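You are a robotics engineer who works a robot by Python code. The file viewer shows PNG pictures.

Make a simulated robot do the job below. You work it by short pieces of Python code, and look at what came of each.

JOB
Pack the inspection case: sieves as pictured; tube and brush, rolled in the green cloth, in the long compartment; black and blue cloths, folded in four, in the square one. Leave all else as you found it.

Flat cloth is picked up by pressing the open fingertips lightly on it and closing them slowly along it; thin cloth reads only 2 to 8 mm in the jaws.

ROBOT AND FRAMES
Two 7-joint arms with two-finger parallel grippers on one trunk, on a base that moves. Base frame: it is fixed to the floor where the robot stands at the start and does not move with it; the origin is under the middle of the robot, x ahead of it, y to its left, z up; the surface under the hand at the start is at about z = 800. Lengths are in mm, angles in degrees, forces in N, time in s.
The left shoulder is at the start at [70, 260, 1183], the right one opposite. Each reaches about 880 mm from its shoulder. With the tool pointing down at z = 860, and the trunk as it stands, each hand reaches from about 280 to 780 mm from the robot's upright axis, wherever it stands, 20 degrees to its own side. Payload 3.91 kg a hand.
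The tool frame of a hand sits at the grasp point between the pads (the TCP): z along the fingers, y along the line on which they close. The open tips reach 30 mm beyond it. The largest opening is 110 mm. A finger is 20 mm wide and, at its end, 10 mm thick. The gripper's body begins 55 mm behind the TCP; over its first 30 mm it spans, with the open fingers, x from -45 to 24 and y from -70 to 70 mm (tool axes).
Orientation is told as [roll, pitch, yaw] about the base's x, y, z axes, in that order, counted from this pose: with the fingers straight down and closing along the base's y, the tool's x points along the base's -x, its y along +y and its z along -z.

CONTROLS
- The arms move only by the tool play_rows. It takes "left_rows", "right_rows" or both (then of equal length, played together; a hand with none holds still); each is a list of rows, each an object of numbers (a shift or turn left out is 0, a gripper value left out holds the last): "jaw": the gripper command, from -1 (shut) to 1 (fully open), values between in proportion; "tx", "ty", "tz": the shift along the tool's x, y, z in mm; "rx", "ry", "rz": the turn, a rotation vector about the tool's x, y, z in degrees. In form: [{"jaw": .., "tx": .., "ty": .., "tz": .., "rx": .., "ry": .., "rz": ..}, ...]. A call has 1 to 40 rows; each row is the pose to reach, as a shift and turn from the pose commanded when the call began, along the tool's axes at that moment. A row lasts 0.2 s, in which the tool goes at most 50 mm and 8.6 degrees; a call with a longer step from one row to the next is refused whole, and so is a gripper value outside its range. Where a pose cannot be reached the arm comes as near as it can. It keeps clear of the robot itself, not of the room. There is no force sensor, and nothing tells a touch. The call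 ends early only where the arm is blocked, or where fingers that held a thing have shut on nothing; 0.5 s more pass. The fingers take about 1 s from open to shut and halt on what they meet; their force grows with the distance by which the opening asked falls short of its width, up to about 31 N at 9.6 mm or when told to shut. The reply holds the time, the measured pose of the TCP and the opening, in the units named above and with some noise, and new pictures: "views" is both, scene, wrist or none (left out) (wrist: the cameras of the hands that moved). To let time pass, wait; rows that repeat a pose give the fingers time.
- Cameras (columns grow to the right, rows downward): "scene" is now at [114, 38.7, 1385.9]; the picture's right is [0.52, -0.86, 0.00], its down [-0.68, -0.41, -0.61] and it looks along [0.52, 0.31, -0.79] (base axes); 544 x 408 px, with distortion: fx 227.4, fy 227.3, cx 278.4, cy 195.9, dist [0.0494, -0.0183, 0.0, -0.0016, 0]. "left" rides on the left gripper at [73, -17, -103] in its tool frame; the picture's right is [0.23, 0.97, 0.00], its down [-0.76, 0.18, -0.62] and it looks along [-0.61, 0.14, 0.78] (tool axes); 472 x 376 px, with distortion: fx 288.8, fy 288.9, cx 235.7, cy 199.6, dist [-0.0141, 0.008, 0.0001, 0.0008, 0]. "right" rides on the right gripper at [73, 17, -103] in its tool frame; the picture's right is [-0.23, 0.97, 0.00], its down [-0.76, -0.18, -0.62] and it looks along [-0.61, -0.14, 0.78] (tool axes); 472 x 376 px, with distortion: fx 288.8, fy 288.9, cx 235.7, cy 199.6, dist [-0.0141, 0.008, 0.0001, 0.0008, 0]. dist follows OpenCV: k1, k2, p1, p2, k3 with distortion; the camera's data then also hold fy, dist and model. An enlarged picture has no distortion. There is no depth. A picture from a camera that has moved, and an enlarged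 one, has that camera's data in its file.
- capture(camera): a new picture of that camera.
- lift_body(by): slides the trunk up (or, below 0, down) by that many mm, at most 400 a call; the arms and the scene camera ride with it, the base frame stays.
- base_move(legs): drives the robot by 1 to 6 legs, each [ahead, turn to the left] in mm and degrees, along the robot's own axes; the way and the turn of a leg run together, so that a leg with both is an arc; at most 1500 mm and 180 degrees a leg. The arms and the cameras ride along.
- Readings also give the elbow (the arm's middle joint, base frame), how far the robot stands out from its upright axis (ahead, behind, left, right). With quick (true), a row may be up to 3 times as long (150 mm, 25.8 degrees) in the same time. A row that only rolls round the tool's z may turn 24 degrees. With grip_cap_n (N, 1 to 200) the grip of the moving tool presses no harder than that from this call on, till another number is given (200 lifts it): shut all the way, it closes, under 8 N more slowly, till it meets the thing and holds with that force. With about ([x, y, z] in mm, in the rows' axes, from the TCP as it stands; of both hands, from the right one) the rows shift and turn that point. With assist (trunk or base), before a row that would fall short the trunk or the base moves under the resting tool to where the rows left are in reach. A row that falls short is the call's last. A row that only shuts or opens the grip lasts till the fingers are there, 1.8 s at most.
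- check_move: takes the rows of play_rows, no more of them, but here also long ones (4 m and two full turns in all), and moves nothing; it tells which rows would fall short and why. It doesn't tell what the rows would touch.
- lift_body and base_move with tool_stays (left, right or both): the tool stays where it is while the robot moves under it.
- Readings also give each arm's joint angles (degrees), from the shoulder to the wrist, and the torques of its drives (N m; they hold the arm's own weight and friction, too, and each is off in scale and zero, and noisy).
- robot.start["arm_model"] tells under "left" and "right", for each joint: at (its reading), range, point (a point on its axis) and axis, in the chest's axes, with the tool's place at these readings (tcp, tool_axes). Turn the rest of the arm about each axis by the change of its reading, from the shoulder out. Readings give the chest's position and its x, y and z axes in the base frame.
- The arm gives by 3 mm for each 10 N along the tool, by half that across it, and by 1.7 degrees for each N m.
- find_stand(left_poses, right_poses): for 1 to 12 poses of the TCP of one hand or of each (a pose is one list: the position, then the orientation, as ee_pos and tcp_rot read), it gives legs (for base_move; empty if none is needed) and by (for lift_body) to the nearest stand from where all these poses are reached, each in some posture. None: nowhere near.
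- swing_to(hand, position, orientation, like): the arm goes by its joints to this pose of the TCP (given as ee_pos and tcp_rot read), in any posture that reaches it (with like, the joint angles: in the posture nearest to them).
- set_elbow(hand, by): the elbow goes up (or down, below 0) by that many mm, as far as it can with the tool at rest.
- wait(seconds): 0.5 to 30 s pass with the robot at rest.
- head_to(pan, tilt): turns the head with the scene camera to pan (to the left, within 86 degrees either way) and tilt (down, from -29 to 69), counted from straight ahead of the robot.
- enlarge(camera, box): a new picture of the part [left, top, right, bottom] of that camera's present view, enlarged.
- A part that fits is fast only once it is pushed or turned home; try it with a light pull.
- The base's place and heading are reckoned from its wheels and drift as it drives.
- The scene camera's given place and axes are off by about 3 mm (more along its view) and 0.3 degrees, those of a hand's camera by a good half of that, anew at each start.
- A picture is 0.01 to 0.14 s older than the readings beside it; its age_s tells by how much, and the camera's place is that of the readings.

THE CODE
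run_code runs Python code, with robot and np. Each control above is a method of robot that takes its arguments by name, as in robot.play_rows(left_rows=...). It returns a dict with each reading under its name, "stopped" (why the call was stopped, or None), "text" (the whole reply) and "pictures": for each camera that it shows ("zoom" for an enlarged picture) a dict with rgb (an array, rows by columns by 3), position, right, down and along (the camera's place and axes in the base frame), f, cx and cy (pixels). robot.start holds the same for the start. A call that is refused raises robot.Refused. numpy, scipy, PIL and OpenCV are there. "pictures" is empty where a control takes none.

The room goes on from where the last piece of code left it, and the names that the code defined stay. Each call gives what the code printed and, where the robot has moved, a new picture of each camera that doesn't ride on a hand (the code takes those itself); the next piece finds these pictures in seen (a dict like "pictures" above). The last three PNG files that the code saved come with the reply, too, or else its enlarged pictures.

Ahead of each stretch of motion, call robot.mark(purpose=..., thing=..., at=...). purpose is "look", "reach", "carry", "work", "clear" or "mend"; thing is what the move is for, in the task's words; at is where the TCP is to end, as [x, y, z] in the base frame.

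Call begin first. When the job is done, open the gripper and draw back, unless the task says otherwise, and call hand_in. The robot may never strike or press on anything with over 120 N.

Request:
begin()

```text
The code runs in /workdir/runs/start0.
time: 0.0
left_ee_pos: [358.6, 387.4, 1015.2]
left_tcp_rot: [0.0, 0.0, 0.1]
left_width: 109.9
left_joint angles: [137.1, 61.3, -128.4, 138.2, -77.4, 17.2, 161.5]
left_joint torques: [9.6, -7.57, 4.55, -1.59, -0.03, -0.11, 0.12]
left_elbow: [222.0, 580.0, 1319.0]
right_ee_pos: [317.2, -3.0, 1054.0]
right_tcp_rot: [0.0, 0.0, -0.1]
right_width: 109.9
right_joint angles: [120.6, -0.5, -90.0, 127.5, -70.1, 23.6, -137.8]
right_joint torques: [17.35, 2.45, 4.44, -5.17, -0.07, 0.0, -0.06]
right_elbow: [396.0, -226.0, 1375.0]
trunk travel left (down, up): [-693.0, 247.0]
robot x, y, heading: [0.8, 1.7, -0.0]
stands out: [480.0, 280.0, 660.0, 320.0]
chest position: [0.2, 0.2, 1182.8]
chest axes: [[1.0, 0.0, -0.0001], [0.0, 1.0, -0.0002], [0.0001, 0.0002, 1.0]]
head pan, tilt: [31.1, 52.6]
at 0 s; pictures: scene
```

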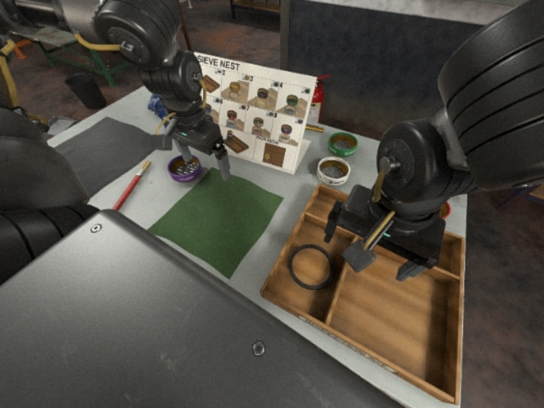

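```python
from PIL import Image
import json
print(robot.start.keys())
print({k:(v if k!='pictures' else None) for k,v in robot.start.items() if k!='text'})
def save(p,name,scale=1):
    im=Image.fromarray(np.asarray(p['rgb']).astype(np.uint8))
    if scale!=1: im=im.resize((int(im.width*scale),int(im.height*scale)),Image.LANCZOS)
    im.save(name)
r=robot.enlarge(camera='scene',box=[180,45,330,180]); save(r['pictures']['zoom'],'card.png'); print(r['text'])
r=robot.capture(camera='left'); save(r['pictures']['left'],'l.png',2)
r=robot.capture(camera='right'); save(r['pictures']['right'],'r.png',2)
```

```text
dict_keys(['stopped', 'text', 'time', 'left_ee_pos', 'left_tcp_rot', 'left_width', 'left_joint angles', 'left_joint torques', 'left_elbow', 'right_ee_pos', 'right_tcp_rot', 'right_width', 'right_joint angles', 'right_joint torques', 'right_elbow', 'trunk travel left (down, up)', 'robot x, y, heading', 'stands out', 'chest position', 'chest axes', 'head pan, tilt', 'pictures', 'arm_model'])
{'stopped': None, 'time': 0.0, 'left_ee_pos': [358.6, 387.4, 1015.2], 'left_tcp_rot': [0.0, 0.0, 0.1], 'left_width': 109.9, 'left_joint angles': [137.1, 61.3, -128.4, 138.2, -77.4, 17.2, 161.5], 'left_joint torques': [9.6, -7.57, 4.55, -1.59, -0.03, -0.11, 0.12], 'left_elbow': [222.0, 580.0, 1319.0], 'right_ee_pos': [317.2, -3.0, 1054.0], 'right_tcp_rot': [0.0, 0.0, -0.1], 'right_width': 109.9, 'right_joint angles': [120.6, -0.5, -90.0, 127.5, -70.1, 23.6, -137.8], 'right_joint torques': [17.35, 2.45, 4.44, -5.17, -0.07, 0.0, -0.06], 'right_elbow': [396.0, -226.0, 1375.0], 'trunk travel left (down, up)': [-693.0, 247.0], 'robot x, y, heading': [0.8, 1.7, -0.0], 'stands out': [480.0, 280.0, 660.0, 320.0], 'chest position': [0.2, 0.2, 1182.8], 'chest axes': [[1.0, 0.0, -0.0001], [0.0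, 1.0, -0.0002], [0.0001, 0.0002, 1.0]], 'head pan, tilt': [31.1, 52.6], 'pictures': None, 'arm_model': {'left': {'at': [137.15, 61.27, -128.44, 138.15, -77.41, 17.15, 161.46], 'range': [[-66.0, 170.0], [-23.0, 147.0], [-147.0, 147.0], [2.0, 144.0], [-84.0, 84.0], [-115.0, 115.0], [-172.0, 172.0]], 'point': [[69.8, 187.5, 0.1], [69.8, 259.9, 0.1], [107.0, 359.4, 40.2], [222.2, 580.0, 136.1], [336.6, 379.6, 96.8], [358.3, 386.9, 22.7], [358.3, 387.0, -32.3]], 'axis': [[0.0, -1.0, -0.0002], [-0.7332, -0.0001, 0.68], [-0.3269, -0.8768, -0.3526], [0.2035, 0.299, -0.9323], [-0.9056, -0.3045, -0.2954], [-0.3189, 0.9478, 0.0005], [-0.0003, -0.0007, 1.0]], 'slides': [False, False, False, False, False, False, False], 'tcp': [358.4, 387.1, -167.3], 'tool_axes': [[-1.0, -0.001, -0.0003], [-0.001, 1.0, 0.0007], [0.0003, 0.0007, -1.0]]}, 'right': {'at': [120.57, -0.46, -89.98, 127.49, -70.09, 23.62, -137.79], 'range': [[-66.0, 170.0], [-23.0, 147.0], [-147.0, 147.0], [2.0, 144.0], [-84.0, 84.0], [-115.0, 115.0], [-172.0, 172.0]], 'point': [[69.8, -188.0, 0.0], [69.8, -260.4, 0.0], [167.6, -259.5, 57.8], [395.4, -226.4, 192.4], [293.5, -24.3, 132.4], [316.7, -3.5, 61.4], [316.7, -3.4, 6.4]], 'axis': [[0.0, -1.0, -0.0002], [0.5087, 0.0002, -0.8609], [0.8609, 0.0079, 0.5087], [-0.5087, -0.0005, 0.8609], [0.6788, 0.6148, 0.4015], [-0.6711, 0.7413, -0.0006], [0.0011, 0.0002, -1.0]], 'slides': [False, False, False, False, False, False, False], 'tcp': [316.9, -3.4, -128.6], 'tool_axes': [[-1.0, 0.001, -0.0011], [0.001, 1.0, 0.0002], [0.0011, 0.0002, -1.0]]}}}
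3.09 times; it has an f, cx and cy of its own
at 0 s; pictures: card.png, l.png, r.png
```

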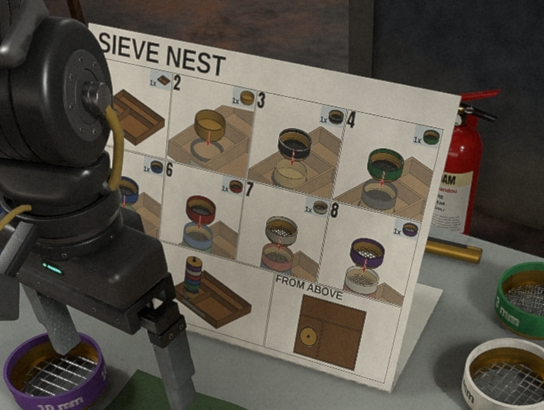

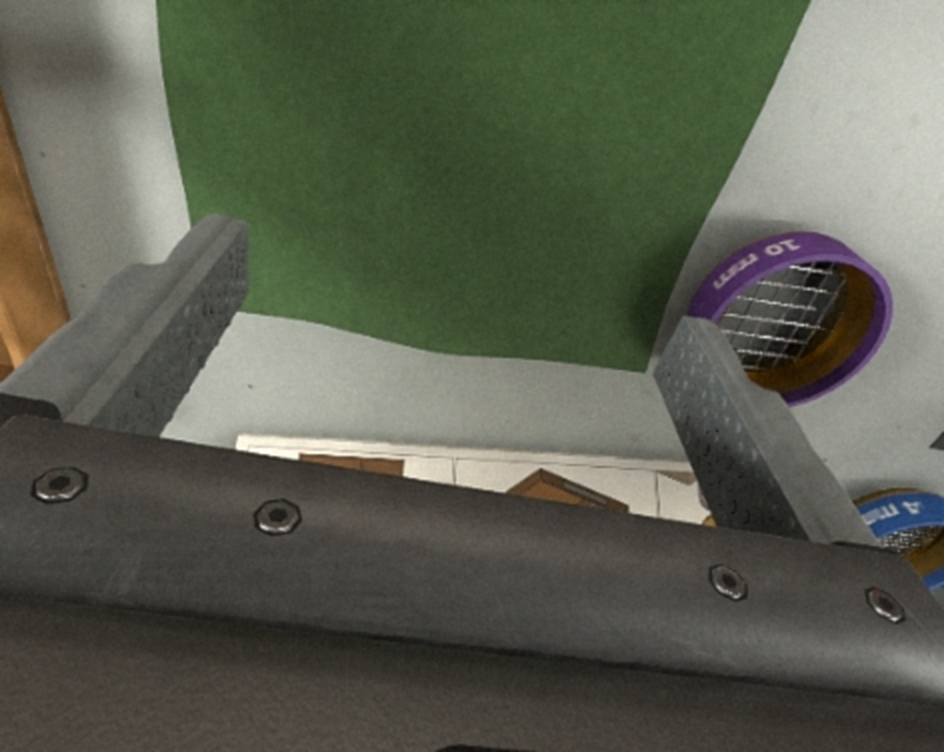

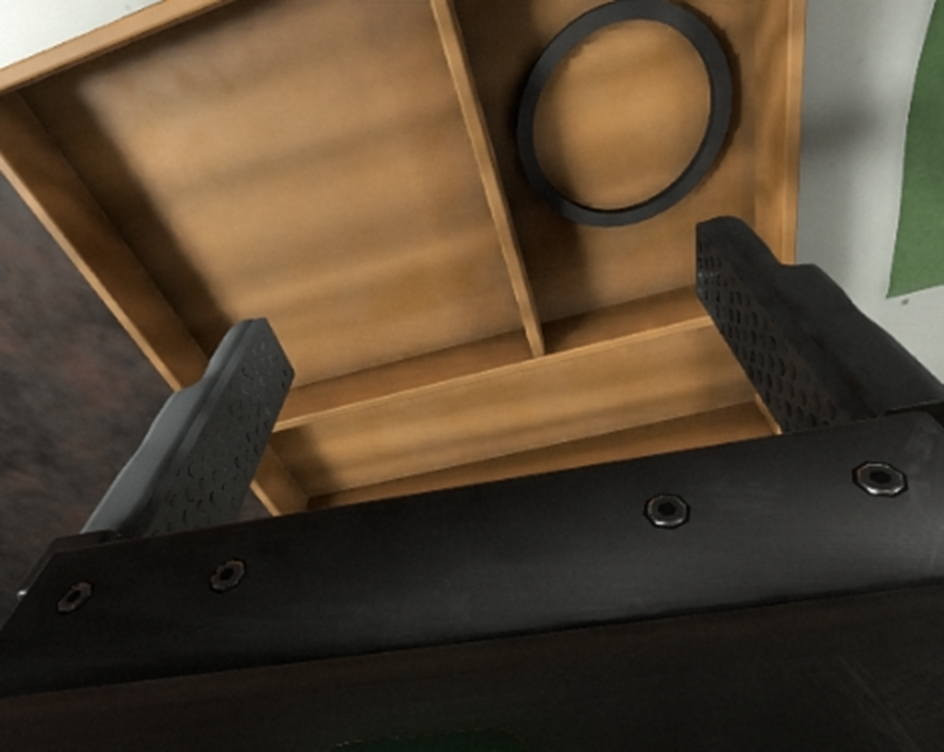

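```python
def zoom(box,name,cam='scene',scale=2):
    r=robot.enlarge(camera=cam,box=box); p=r['pictures']['zoom']; save(p,name,scale); return p
r=robot.capture(camera='scene'); S0=r['pictures']['scene']; print({k:v for k,v in S0.items() if k!='rgb'})
save(S0,'s.png',2.5)
z1=zoom([215,60,315,135],'z1.png')
z2=zoom([215,100,315,175],'z2.png')
```

```text
{'position': array([ 114. ,   38.7, 1385.9]), 'right': array([ 5.167e-01, -8.561e-01,  1.000e-04]), 'down': array([-0.68  , -0.4105, -0.6075]), 'along': array([ 0.5202,  0.3139, -0.7943]), 'f': 227.4, 'cx': 278.4, 'cy': 195.9, 'fy': 227.3, 'dist': array([ 0.0494, -0.0183,  0.    , -0.0016,  0.    ]), 'model': 'radial', 'age_s': 0.037}
at 0 s; pictures: s.png, z1.png, z2.png
```

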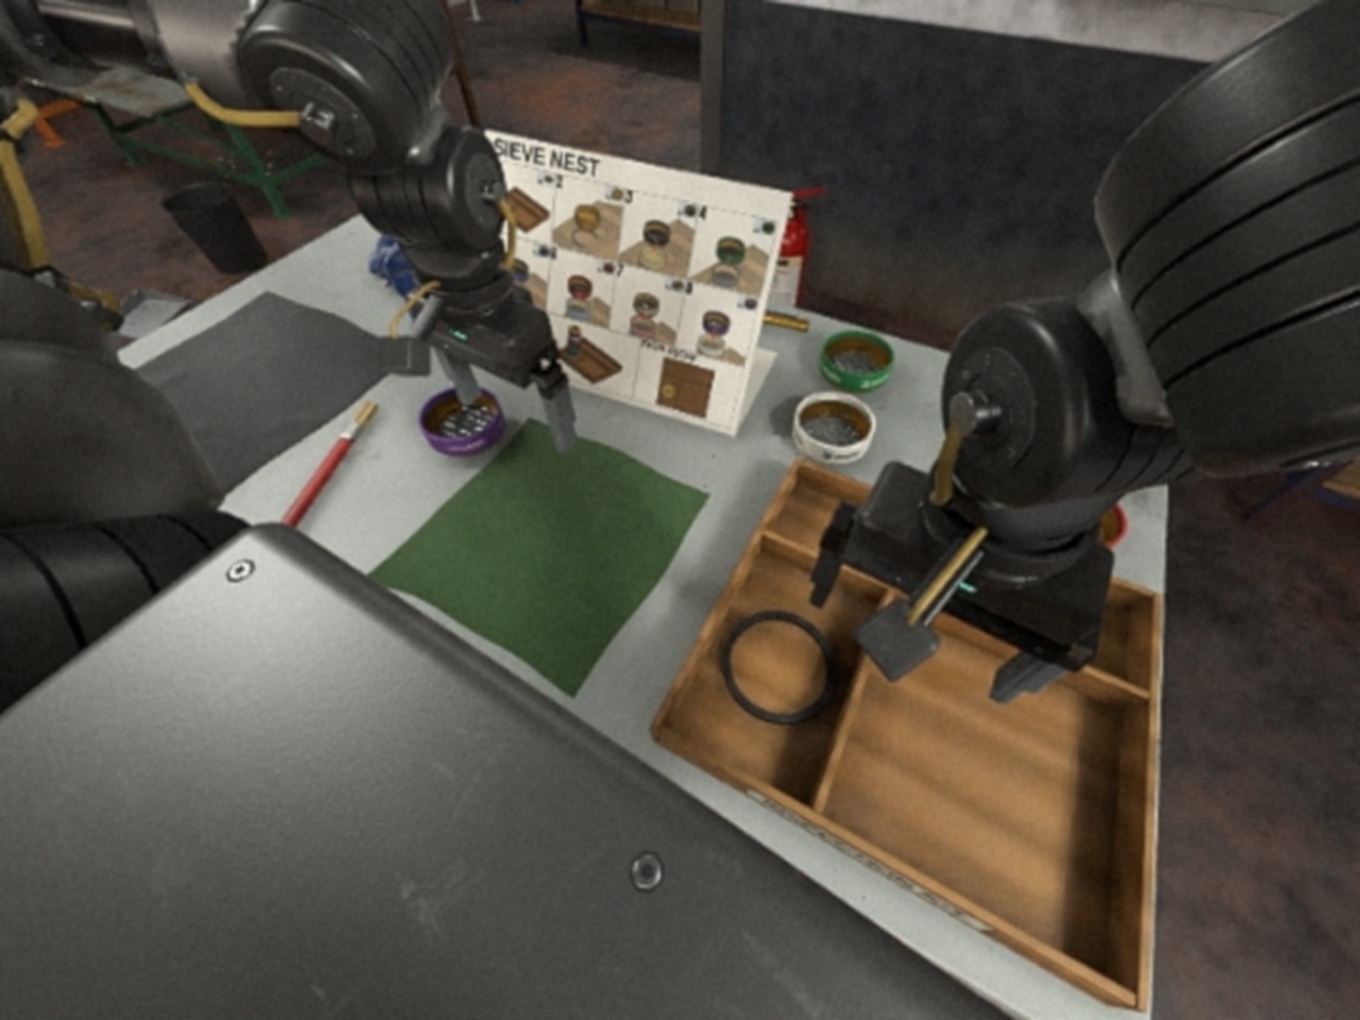

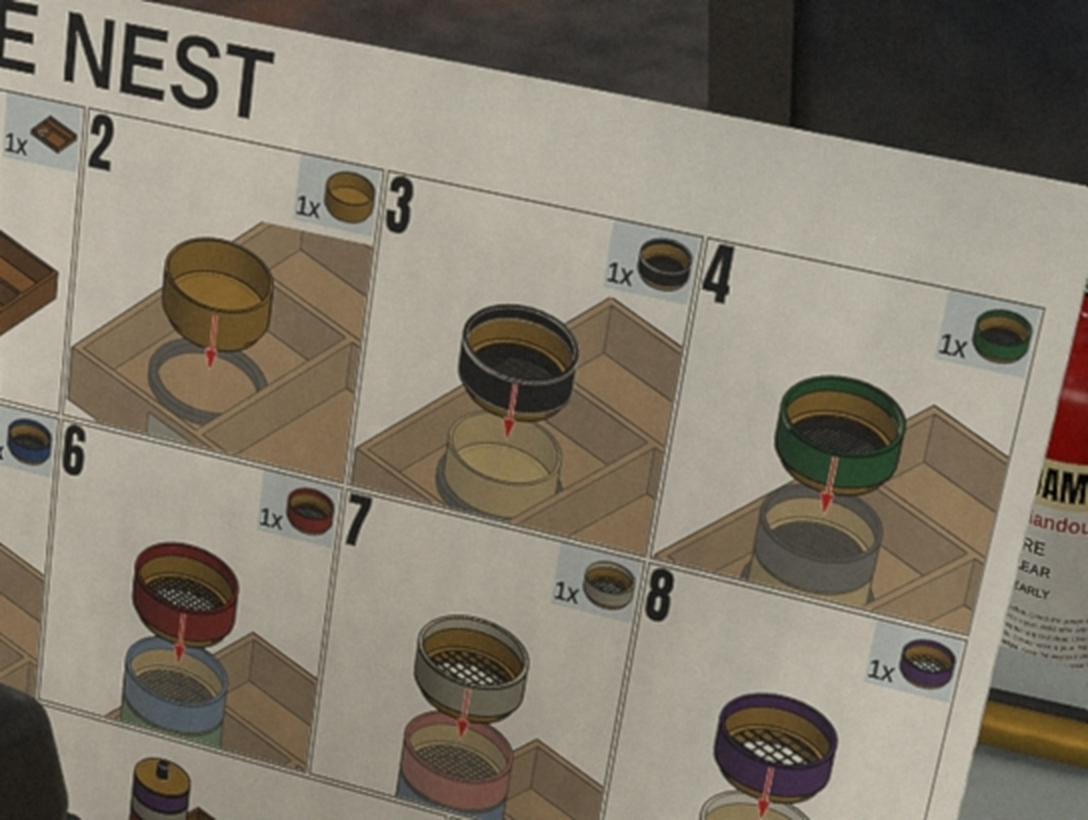

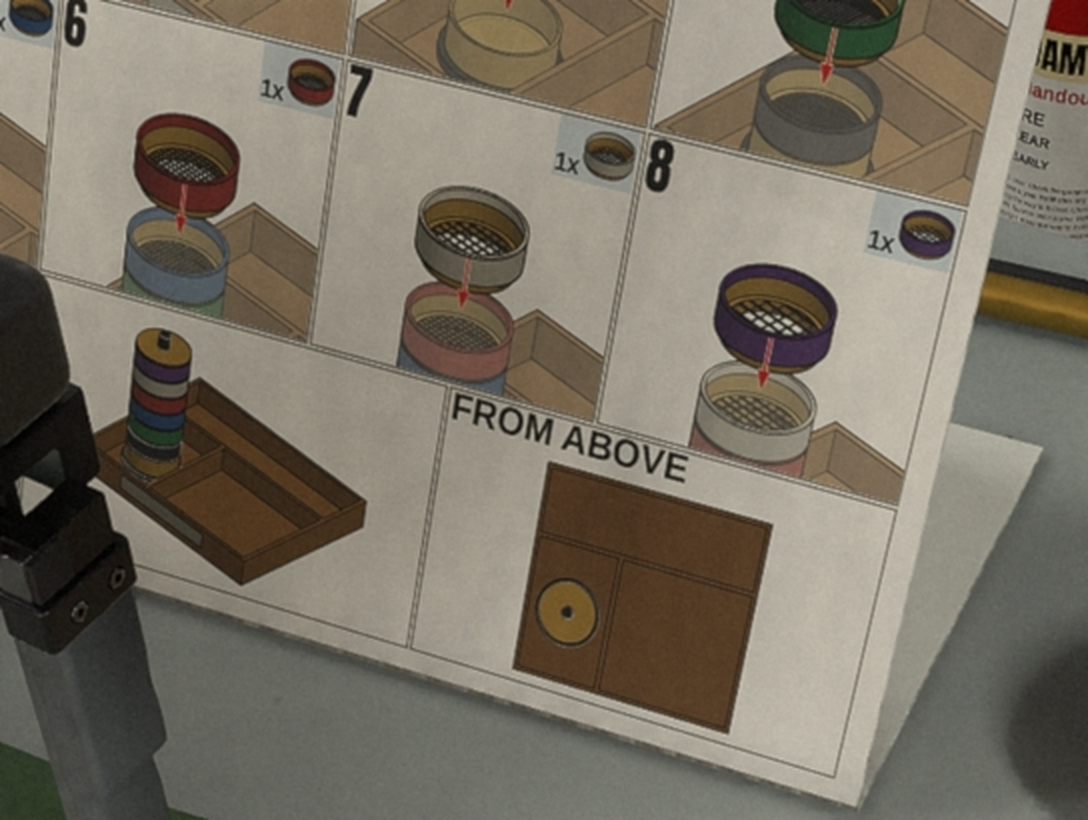

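```python
robot.mark(purpose='look',thing='cloths and sieves on the table',at=[358.6,387.4,1015.2])
r=robot.head_to(pan=60,tilt=40); S1=r['pictures']['scene']; save(S1,'s.png',2.5); print(r['text'])
```

```text
time: 1.3
left_ee_pos: [358.6, 387.4, 1015.2]
left_tcp_rot: [0.0, 0.0, 0.1]
left_width: 109.9
left_joint angles: [137.1, 61.3, -128.4, 138.2, -77.4, 17.2, 161.5]
left_joint torques: [9.3, -7.8, 4.52, -1.54, -0.05, -0.13, 0.11]
left_elbow: [222.0, 580.0, 1319.0]
right_ee_pos: [317.2, -3.1, 1054.0]
right_tcp_rot: [0.0, 0.0, -0.1]
right_width: 109.9
right_joint angles: [120.6, -0.5, -90.0, 127.5, -70.1, 23.6, -137.8]
right_joint torques: [17.17, 2.39, 4.67, -5.43, -0.04, 0.0, -0.08]
right_elbow: [396.0, -226.0, 1375.0]
trunk travel left (down, up): [-693.0, 247.0]
robot x, y, heading: [0.8, 1.7, -0.0]
stands out: [480.0, 280.0, 660.0, 320.0]
chest position: [0.2, 0.2, 1182.8]
chest axes: [[1.0, 0.0, -0.0002], [0.0, 1.0, -0.0002], [0.0002, 0.0002, 1.0]]
head pan, tilt: [60.1, 40.0]
at 1 s; pictures: scene, s.png
```

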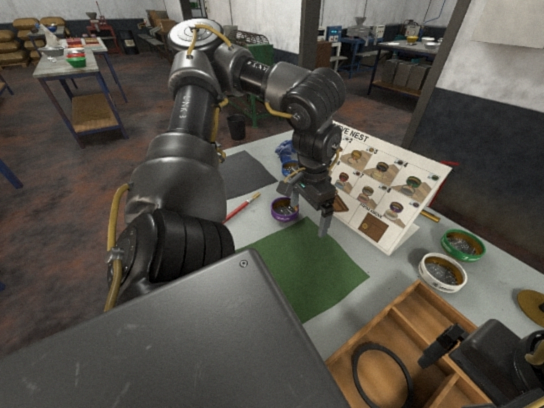

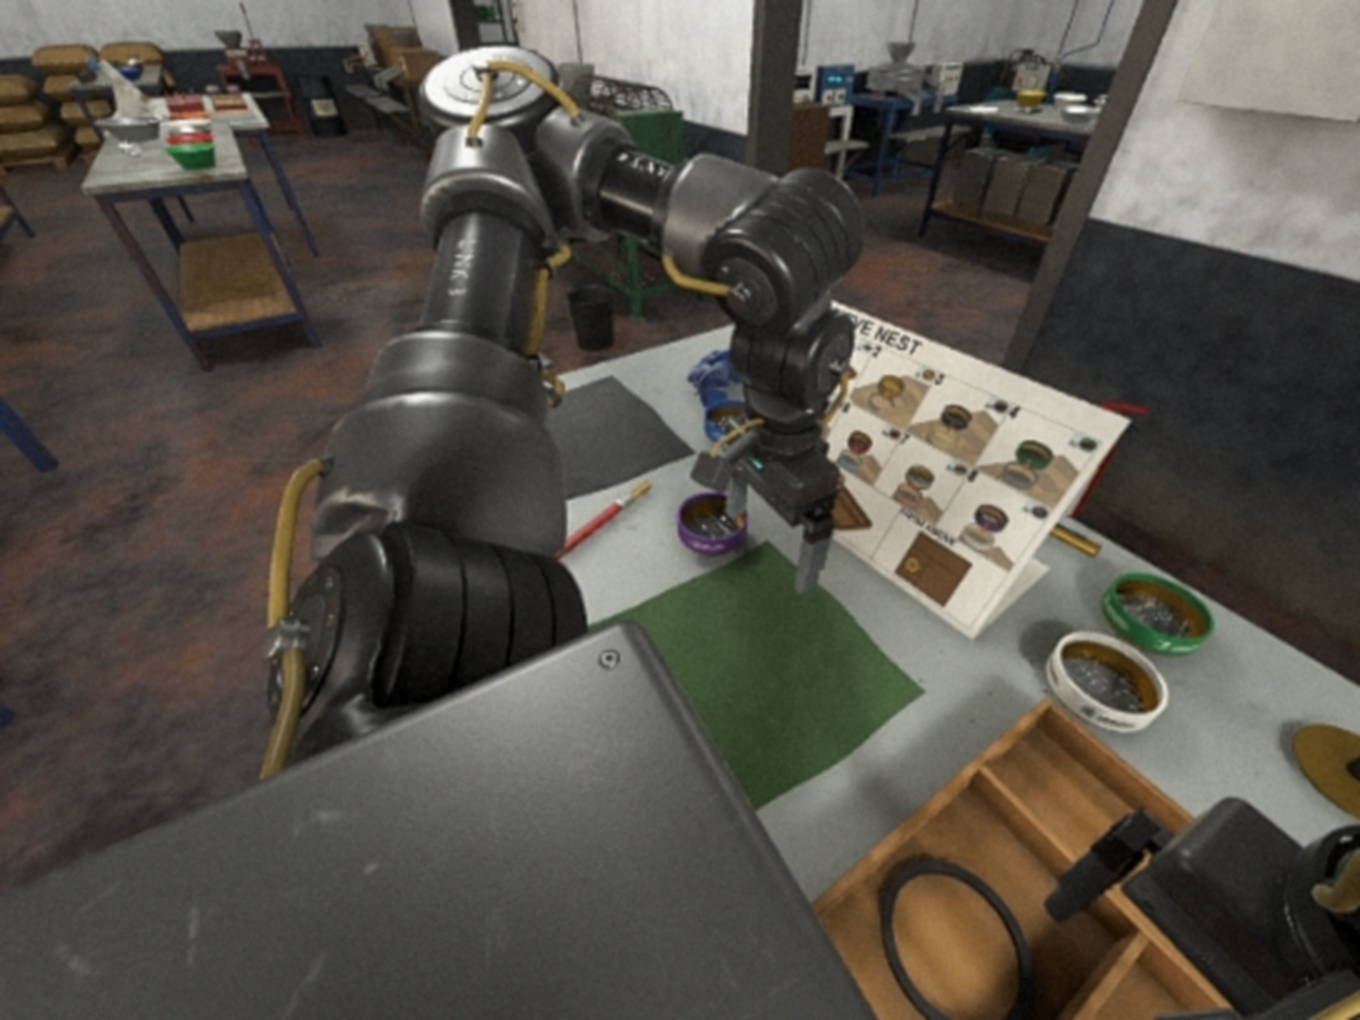

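```python
z1=zoom([210,120,320,230],'z1.png')
z2=zoom([400,190,544,340],'z2.png')
def ray(p,u,v):
    import cv2
    f=p['f']; fy=p.get('fy',f)
    if 'dist' in p and p['dist'] is not None:
        K=np.array([[f,0,p['cx']],[0,fy,p['cy']],[0,0,1.]])
        x,y=cv2.undistortPointsIter(np.array([[[u,v]]],float),K,np.array(p['dist'],float),None,None,(3,50,1e-9))[0,0]
    else: x,y=(u-p['cx'])/f,(v-p['cy'])/fy
    d=np.array(p['along'])+x*np.array(p['right'])+y*np.array(p['down'])
    return np.array(p['position'],float),d/np.linalg.norm(d)
def hit(p,u,v,z=800,s=1):
    if s!=1: u=(u+.5)/s-.5; v=(v+.5)/s-.5
    o,d=ray(p,u,v); return o+d*(z-o[2])/d[2]
def proj(p,P):
    P=np.atleast_2d(np.array(P,float))-np.array(p['position'])
    z=P@p['along']; x=P@p['right']/z; y=P@p['down']/z
    if 'dist' in p and p['dist'] is not None:
        k1,k2,p1,p2,k3=p['dist']; r2=x*x+y*y; k=1+k1*r2+k2*r2**2+k3*r2**3
        x,y=x*k+2*p1*x*y+p2*(r2+2*x*x), y*k+p1*(r2+2*y*y)+2*p2*x*y
    return np.c_[p['f']*x+p['cx'],p.get('fy',p['f'])*y+p['cy']]
def tri(obs):
    A=np.zeros((3,3));b=np.zeros(3);rs=[]
    for o_ in obs:
        p,u,v=o_[:3]; s=o_[3] if len(o_)>3 else 1
        o,d=ray(p,(u+.5)/s-.5,(v+.5)/s-.5); M=np.eye(3)-np.outer(d,d); A+=M;b+=M@o; rs.append((o,M))
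    X=np.linalg.solve(A,b); return X,[round(float(np.linalg.norm(M@(X-o))),1) for o,M in rs]
np.set_printoptions(precision=1,suppress=True)
for n,(u,v) in dict(g1=(528,420),g2=(709,495),g3=(574,696),g4=(370,575),bk1=(268,293),brush=(370,405),brush2=(285,525),tube=(808,325),cardR=(735,435),tabfar=(945,352),tabfarL=(360,215)).items(): print(n,hit(S0,u,v,800,2.5))
for n,(u,v) in dict(c1=(655,730),c2=(1143,1003),c3=(1160,595),c4=(800,460),purple=(461,413),white=(834,420),green=(857,353)).items(): print(n,hit(S0,u,v,840,2.5))
print('ring',hit(S0,779,667,810,2.5))
for n,(u,v) in dict(bk1=(612,377),bk2=(693,453),blue=(715,380),g2=(923,690),g1=(765,543)).items(): print(n,hit(S1,u,v,800,2.5))
```

```text
g1 [481.9 541.2 800. ]
g2 [499.6 252.9 800. ]
g3 [210.1 241.2 800. ]
g4 [199.5 527.9 800. ]
bk1 [ 483.6 1114.3  800. ]
brush [387.6 752.5 800. ]
brush2 [194.6 670.3 800. ]
tube [889.1 290.8 800. ]
cardR [609.3 275.  800. ]
tabfar [935.5  77.1 800. ]
tabfarL [ 742.8 1198.5  800. ]
c1 [217.4 145.2 840. ]
c2 [ 245.7 -249.1  840. ]
c3 [ 603.6 -229.1  840. ]
c4 [580.1 168.1 840. ]
purple [420.6 591.  840. ]
white [667.2 159.  840. ]
green [812.1 184.  840. ]
ring [339.5  76.  810. ]
bk1 [ 482.2 1116.7  800. ]
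bk2 [497. 790. 800.]
blue [668.2 995.6 800. ]
g2 [498.7 255.2 800. ]
g1 [478.1 540.5 800. ]
at 1 s; pictures: z1.png, z2.png
```

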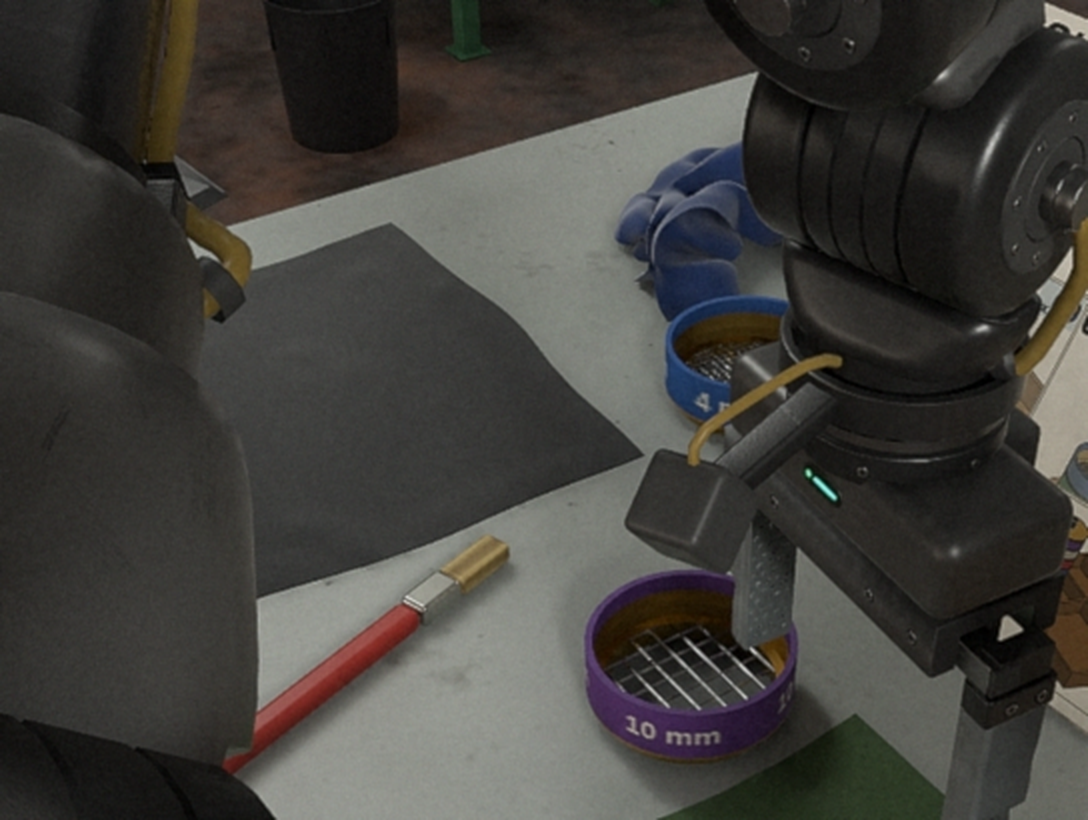

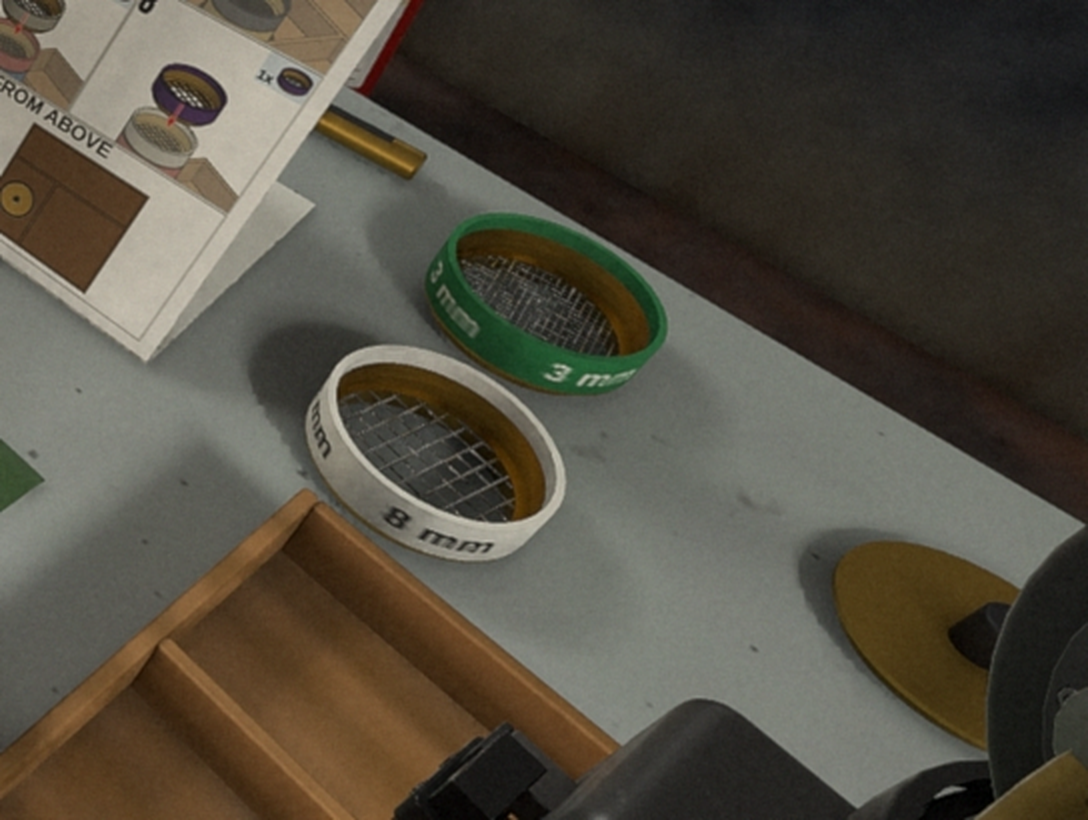

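```python
robot.mark(purpose='look',thing='pan and sieves',at=[317.2,-3,1054])
r=robot.head_to(pan=-10,tilt=42); S2=r['pictures']['scene']; save(S2,'s.png',2.5)
```

```text
at 3 s; pictures: scene, s.png
```

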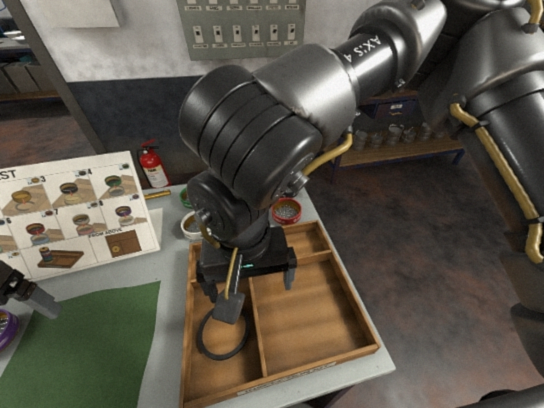

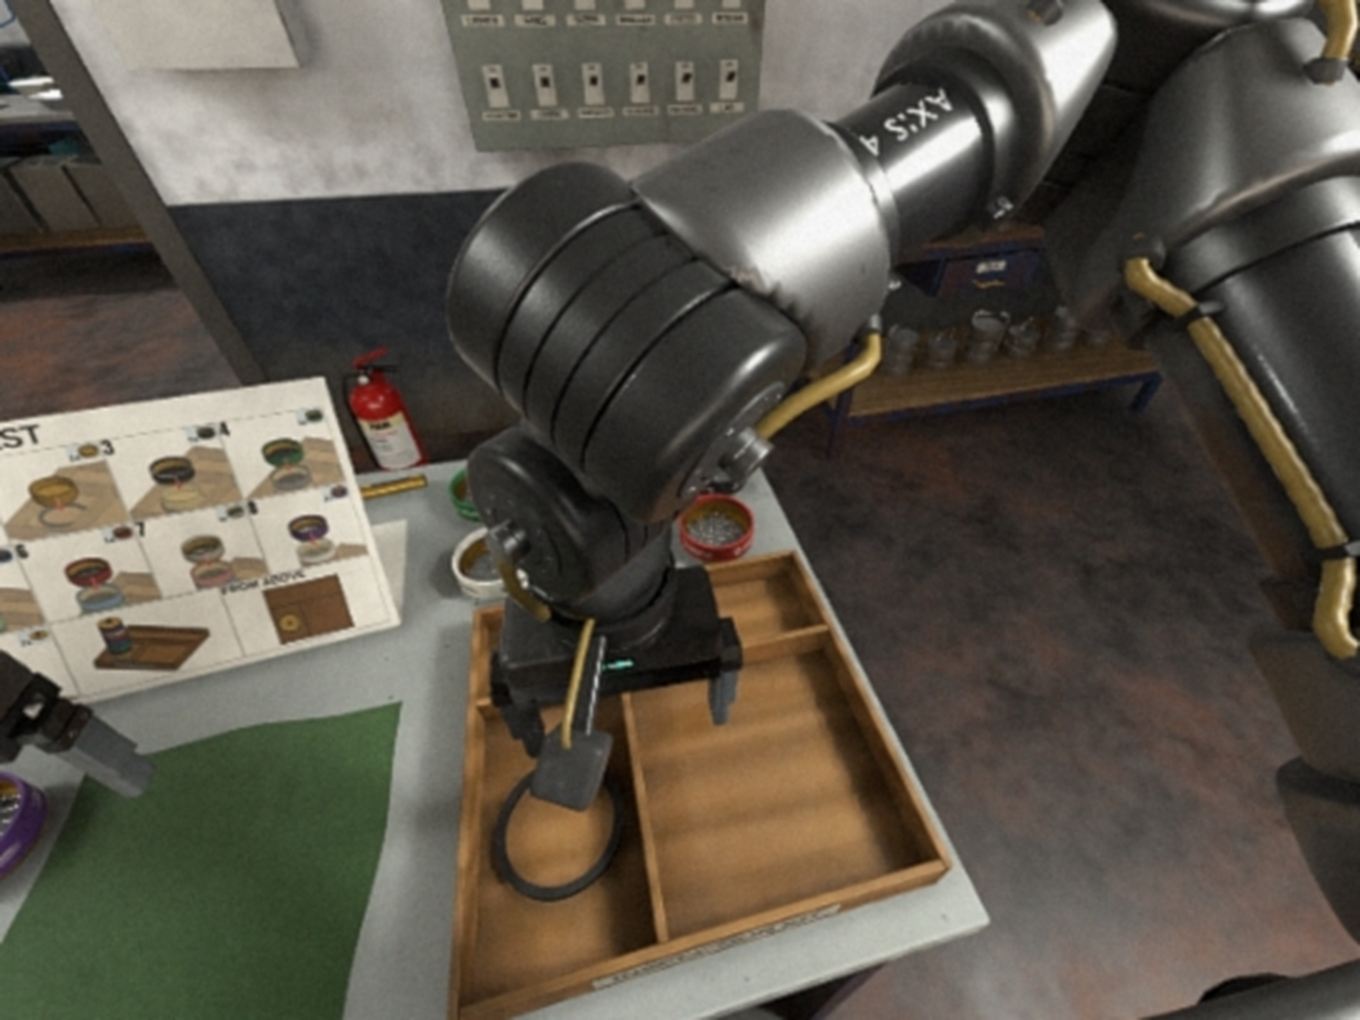

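```python
z1=zoom([320,170,472,330],'z1.png',cam='left')
z2=zoom([0,140,180,300],'z2.png')
z3=zoom([170,170,350,280],'z3.png')
```

```text
at 3 s; pictures: z1.png, z2.png, z3.png
```

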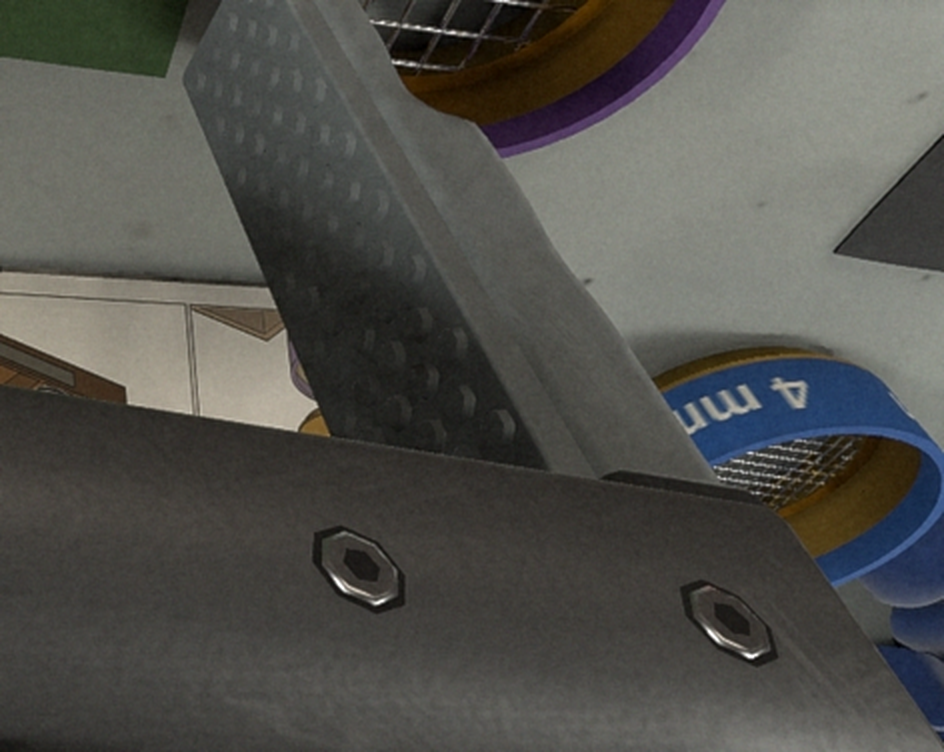

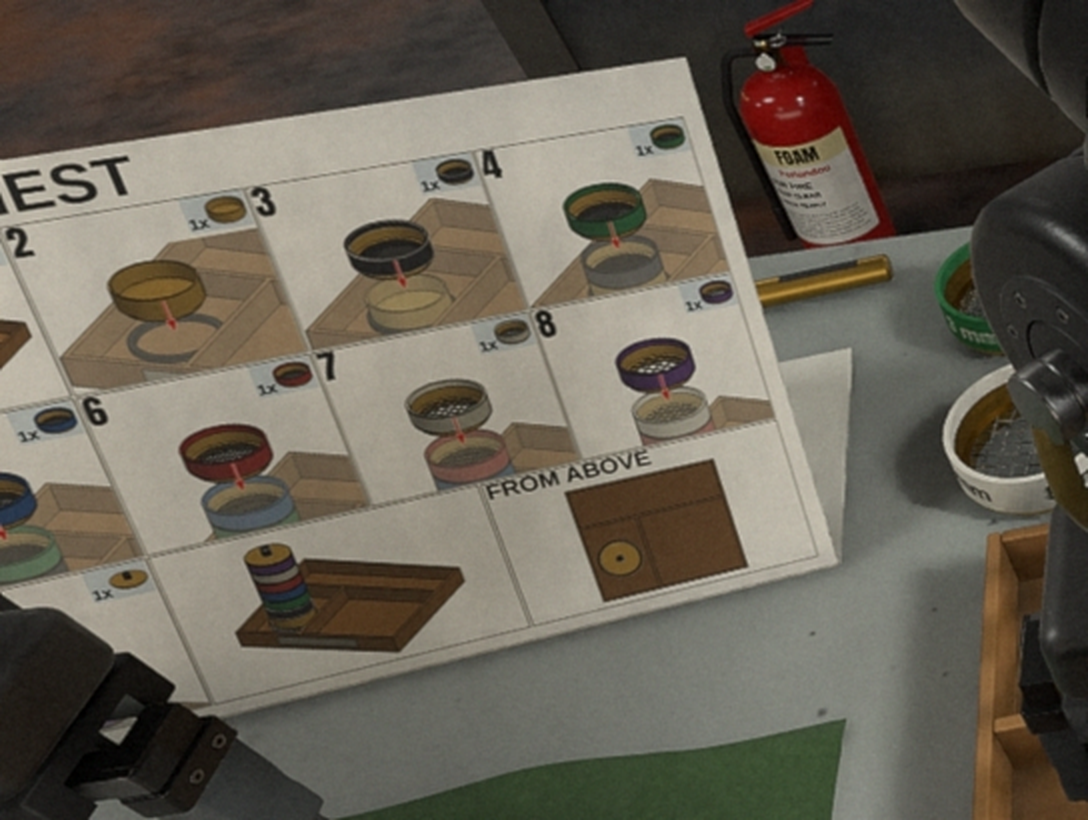

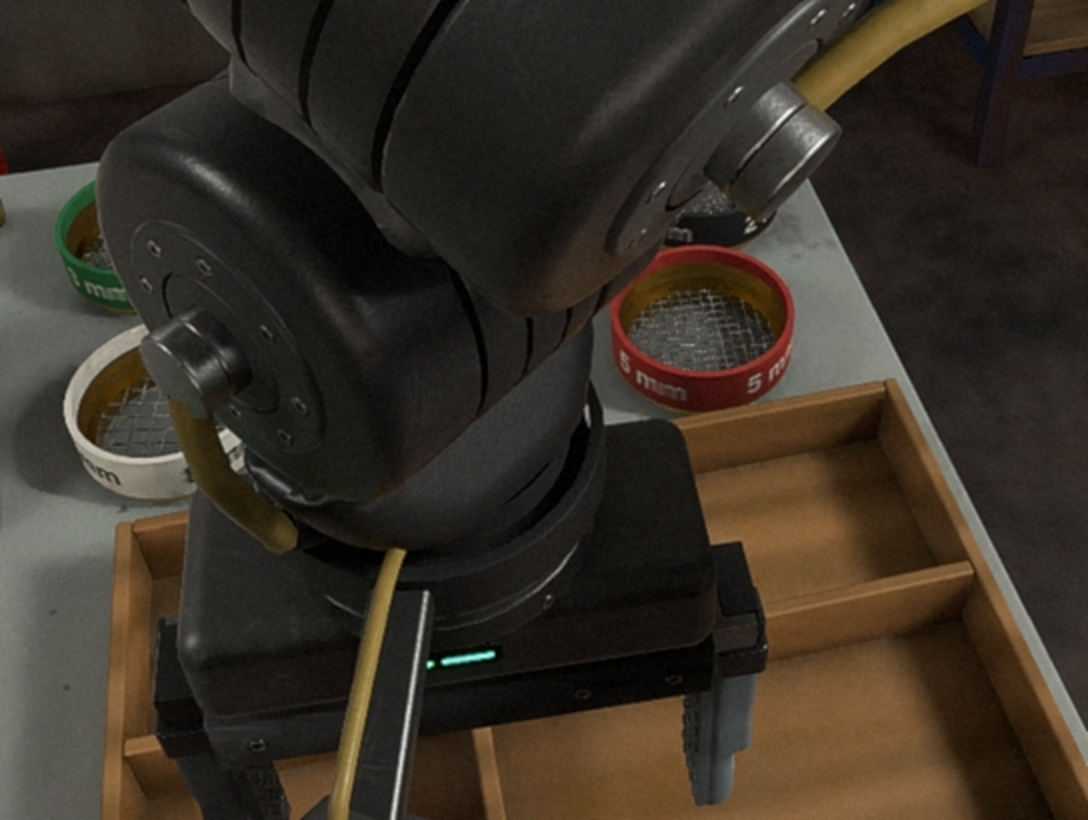

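```python
import cv2
from PIL import ImageDraw
def ortho(p,xr=(100,1000),yr=(-350,1300),z=800,res=1.25,grid=100,name=None):
    xs=np.arange(xr[1],xr[0],-res); ys=np.arange(yr[1],yr[0],-res)
    X,Y=np.meshgrid(xs,ys,indexing='ij'); P=np.c_[X.ravel(),Y.ravel(),np.full(X.size,z)]
    uv=proj(p,P); Q=P-p['position']; d=Q@p['along']; 
    rr=np.hypot(Q@p['right'],Q@p['down'])/np.maximum(d,1e-6)
    uv[(d<=0)|(rr>1.7)]=-99
    im=cv2.remap(np.asarray(p['rgb']).astype(np.uint8),uv[:,0].reshape(X.shape).astype(np.float32),uv[:,1].reshape(X.shape).astype(np.float32),cv2.INTER_CUBIC)
    I=Image.fromarray(im)
    if grid:
        D=ImageDraw.Draw(I,'RGBA')
        for x in range(int(np.ceil(xr[0]/grid)*grid),int(xr[1])+1,grid):
            v=(xr[1]-x)/res; D.line([(0,v),(I.width,v)],fill=(255,255,0,70)); D.text((2,v),str(x),fill=(255,255,0,255))
        for y in range(int(np.ceil(yr[0]/grid)*grid),int(yr[1])+1,grid):
            u=(yr[1]-y)/res; D.line([(u,0),(u,I.height)],fill=(255,255,0,70)); D.text((u+2,2),str(y),fill=(255,255,0,255))
    if name: I.save(name)
    return I
for i,p in enumerate([S0,S1,S2]): ortho(p,name=f'o{i}.png')
```

```text
at 3 s; pictures: o0.png, o1.png, o2.png
```

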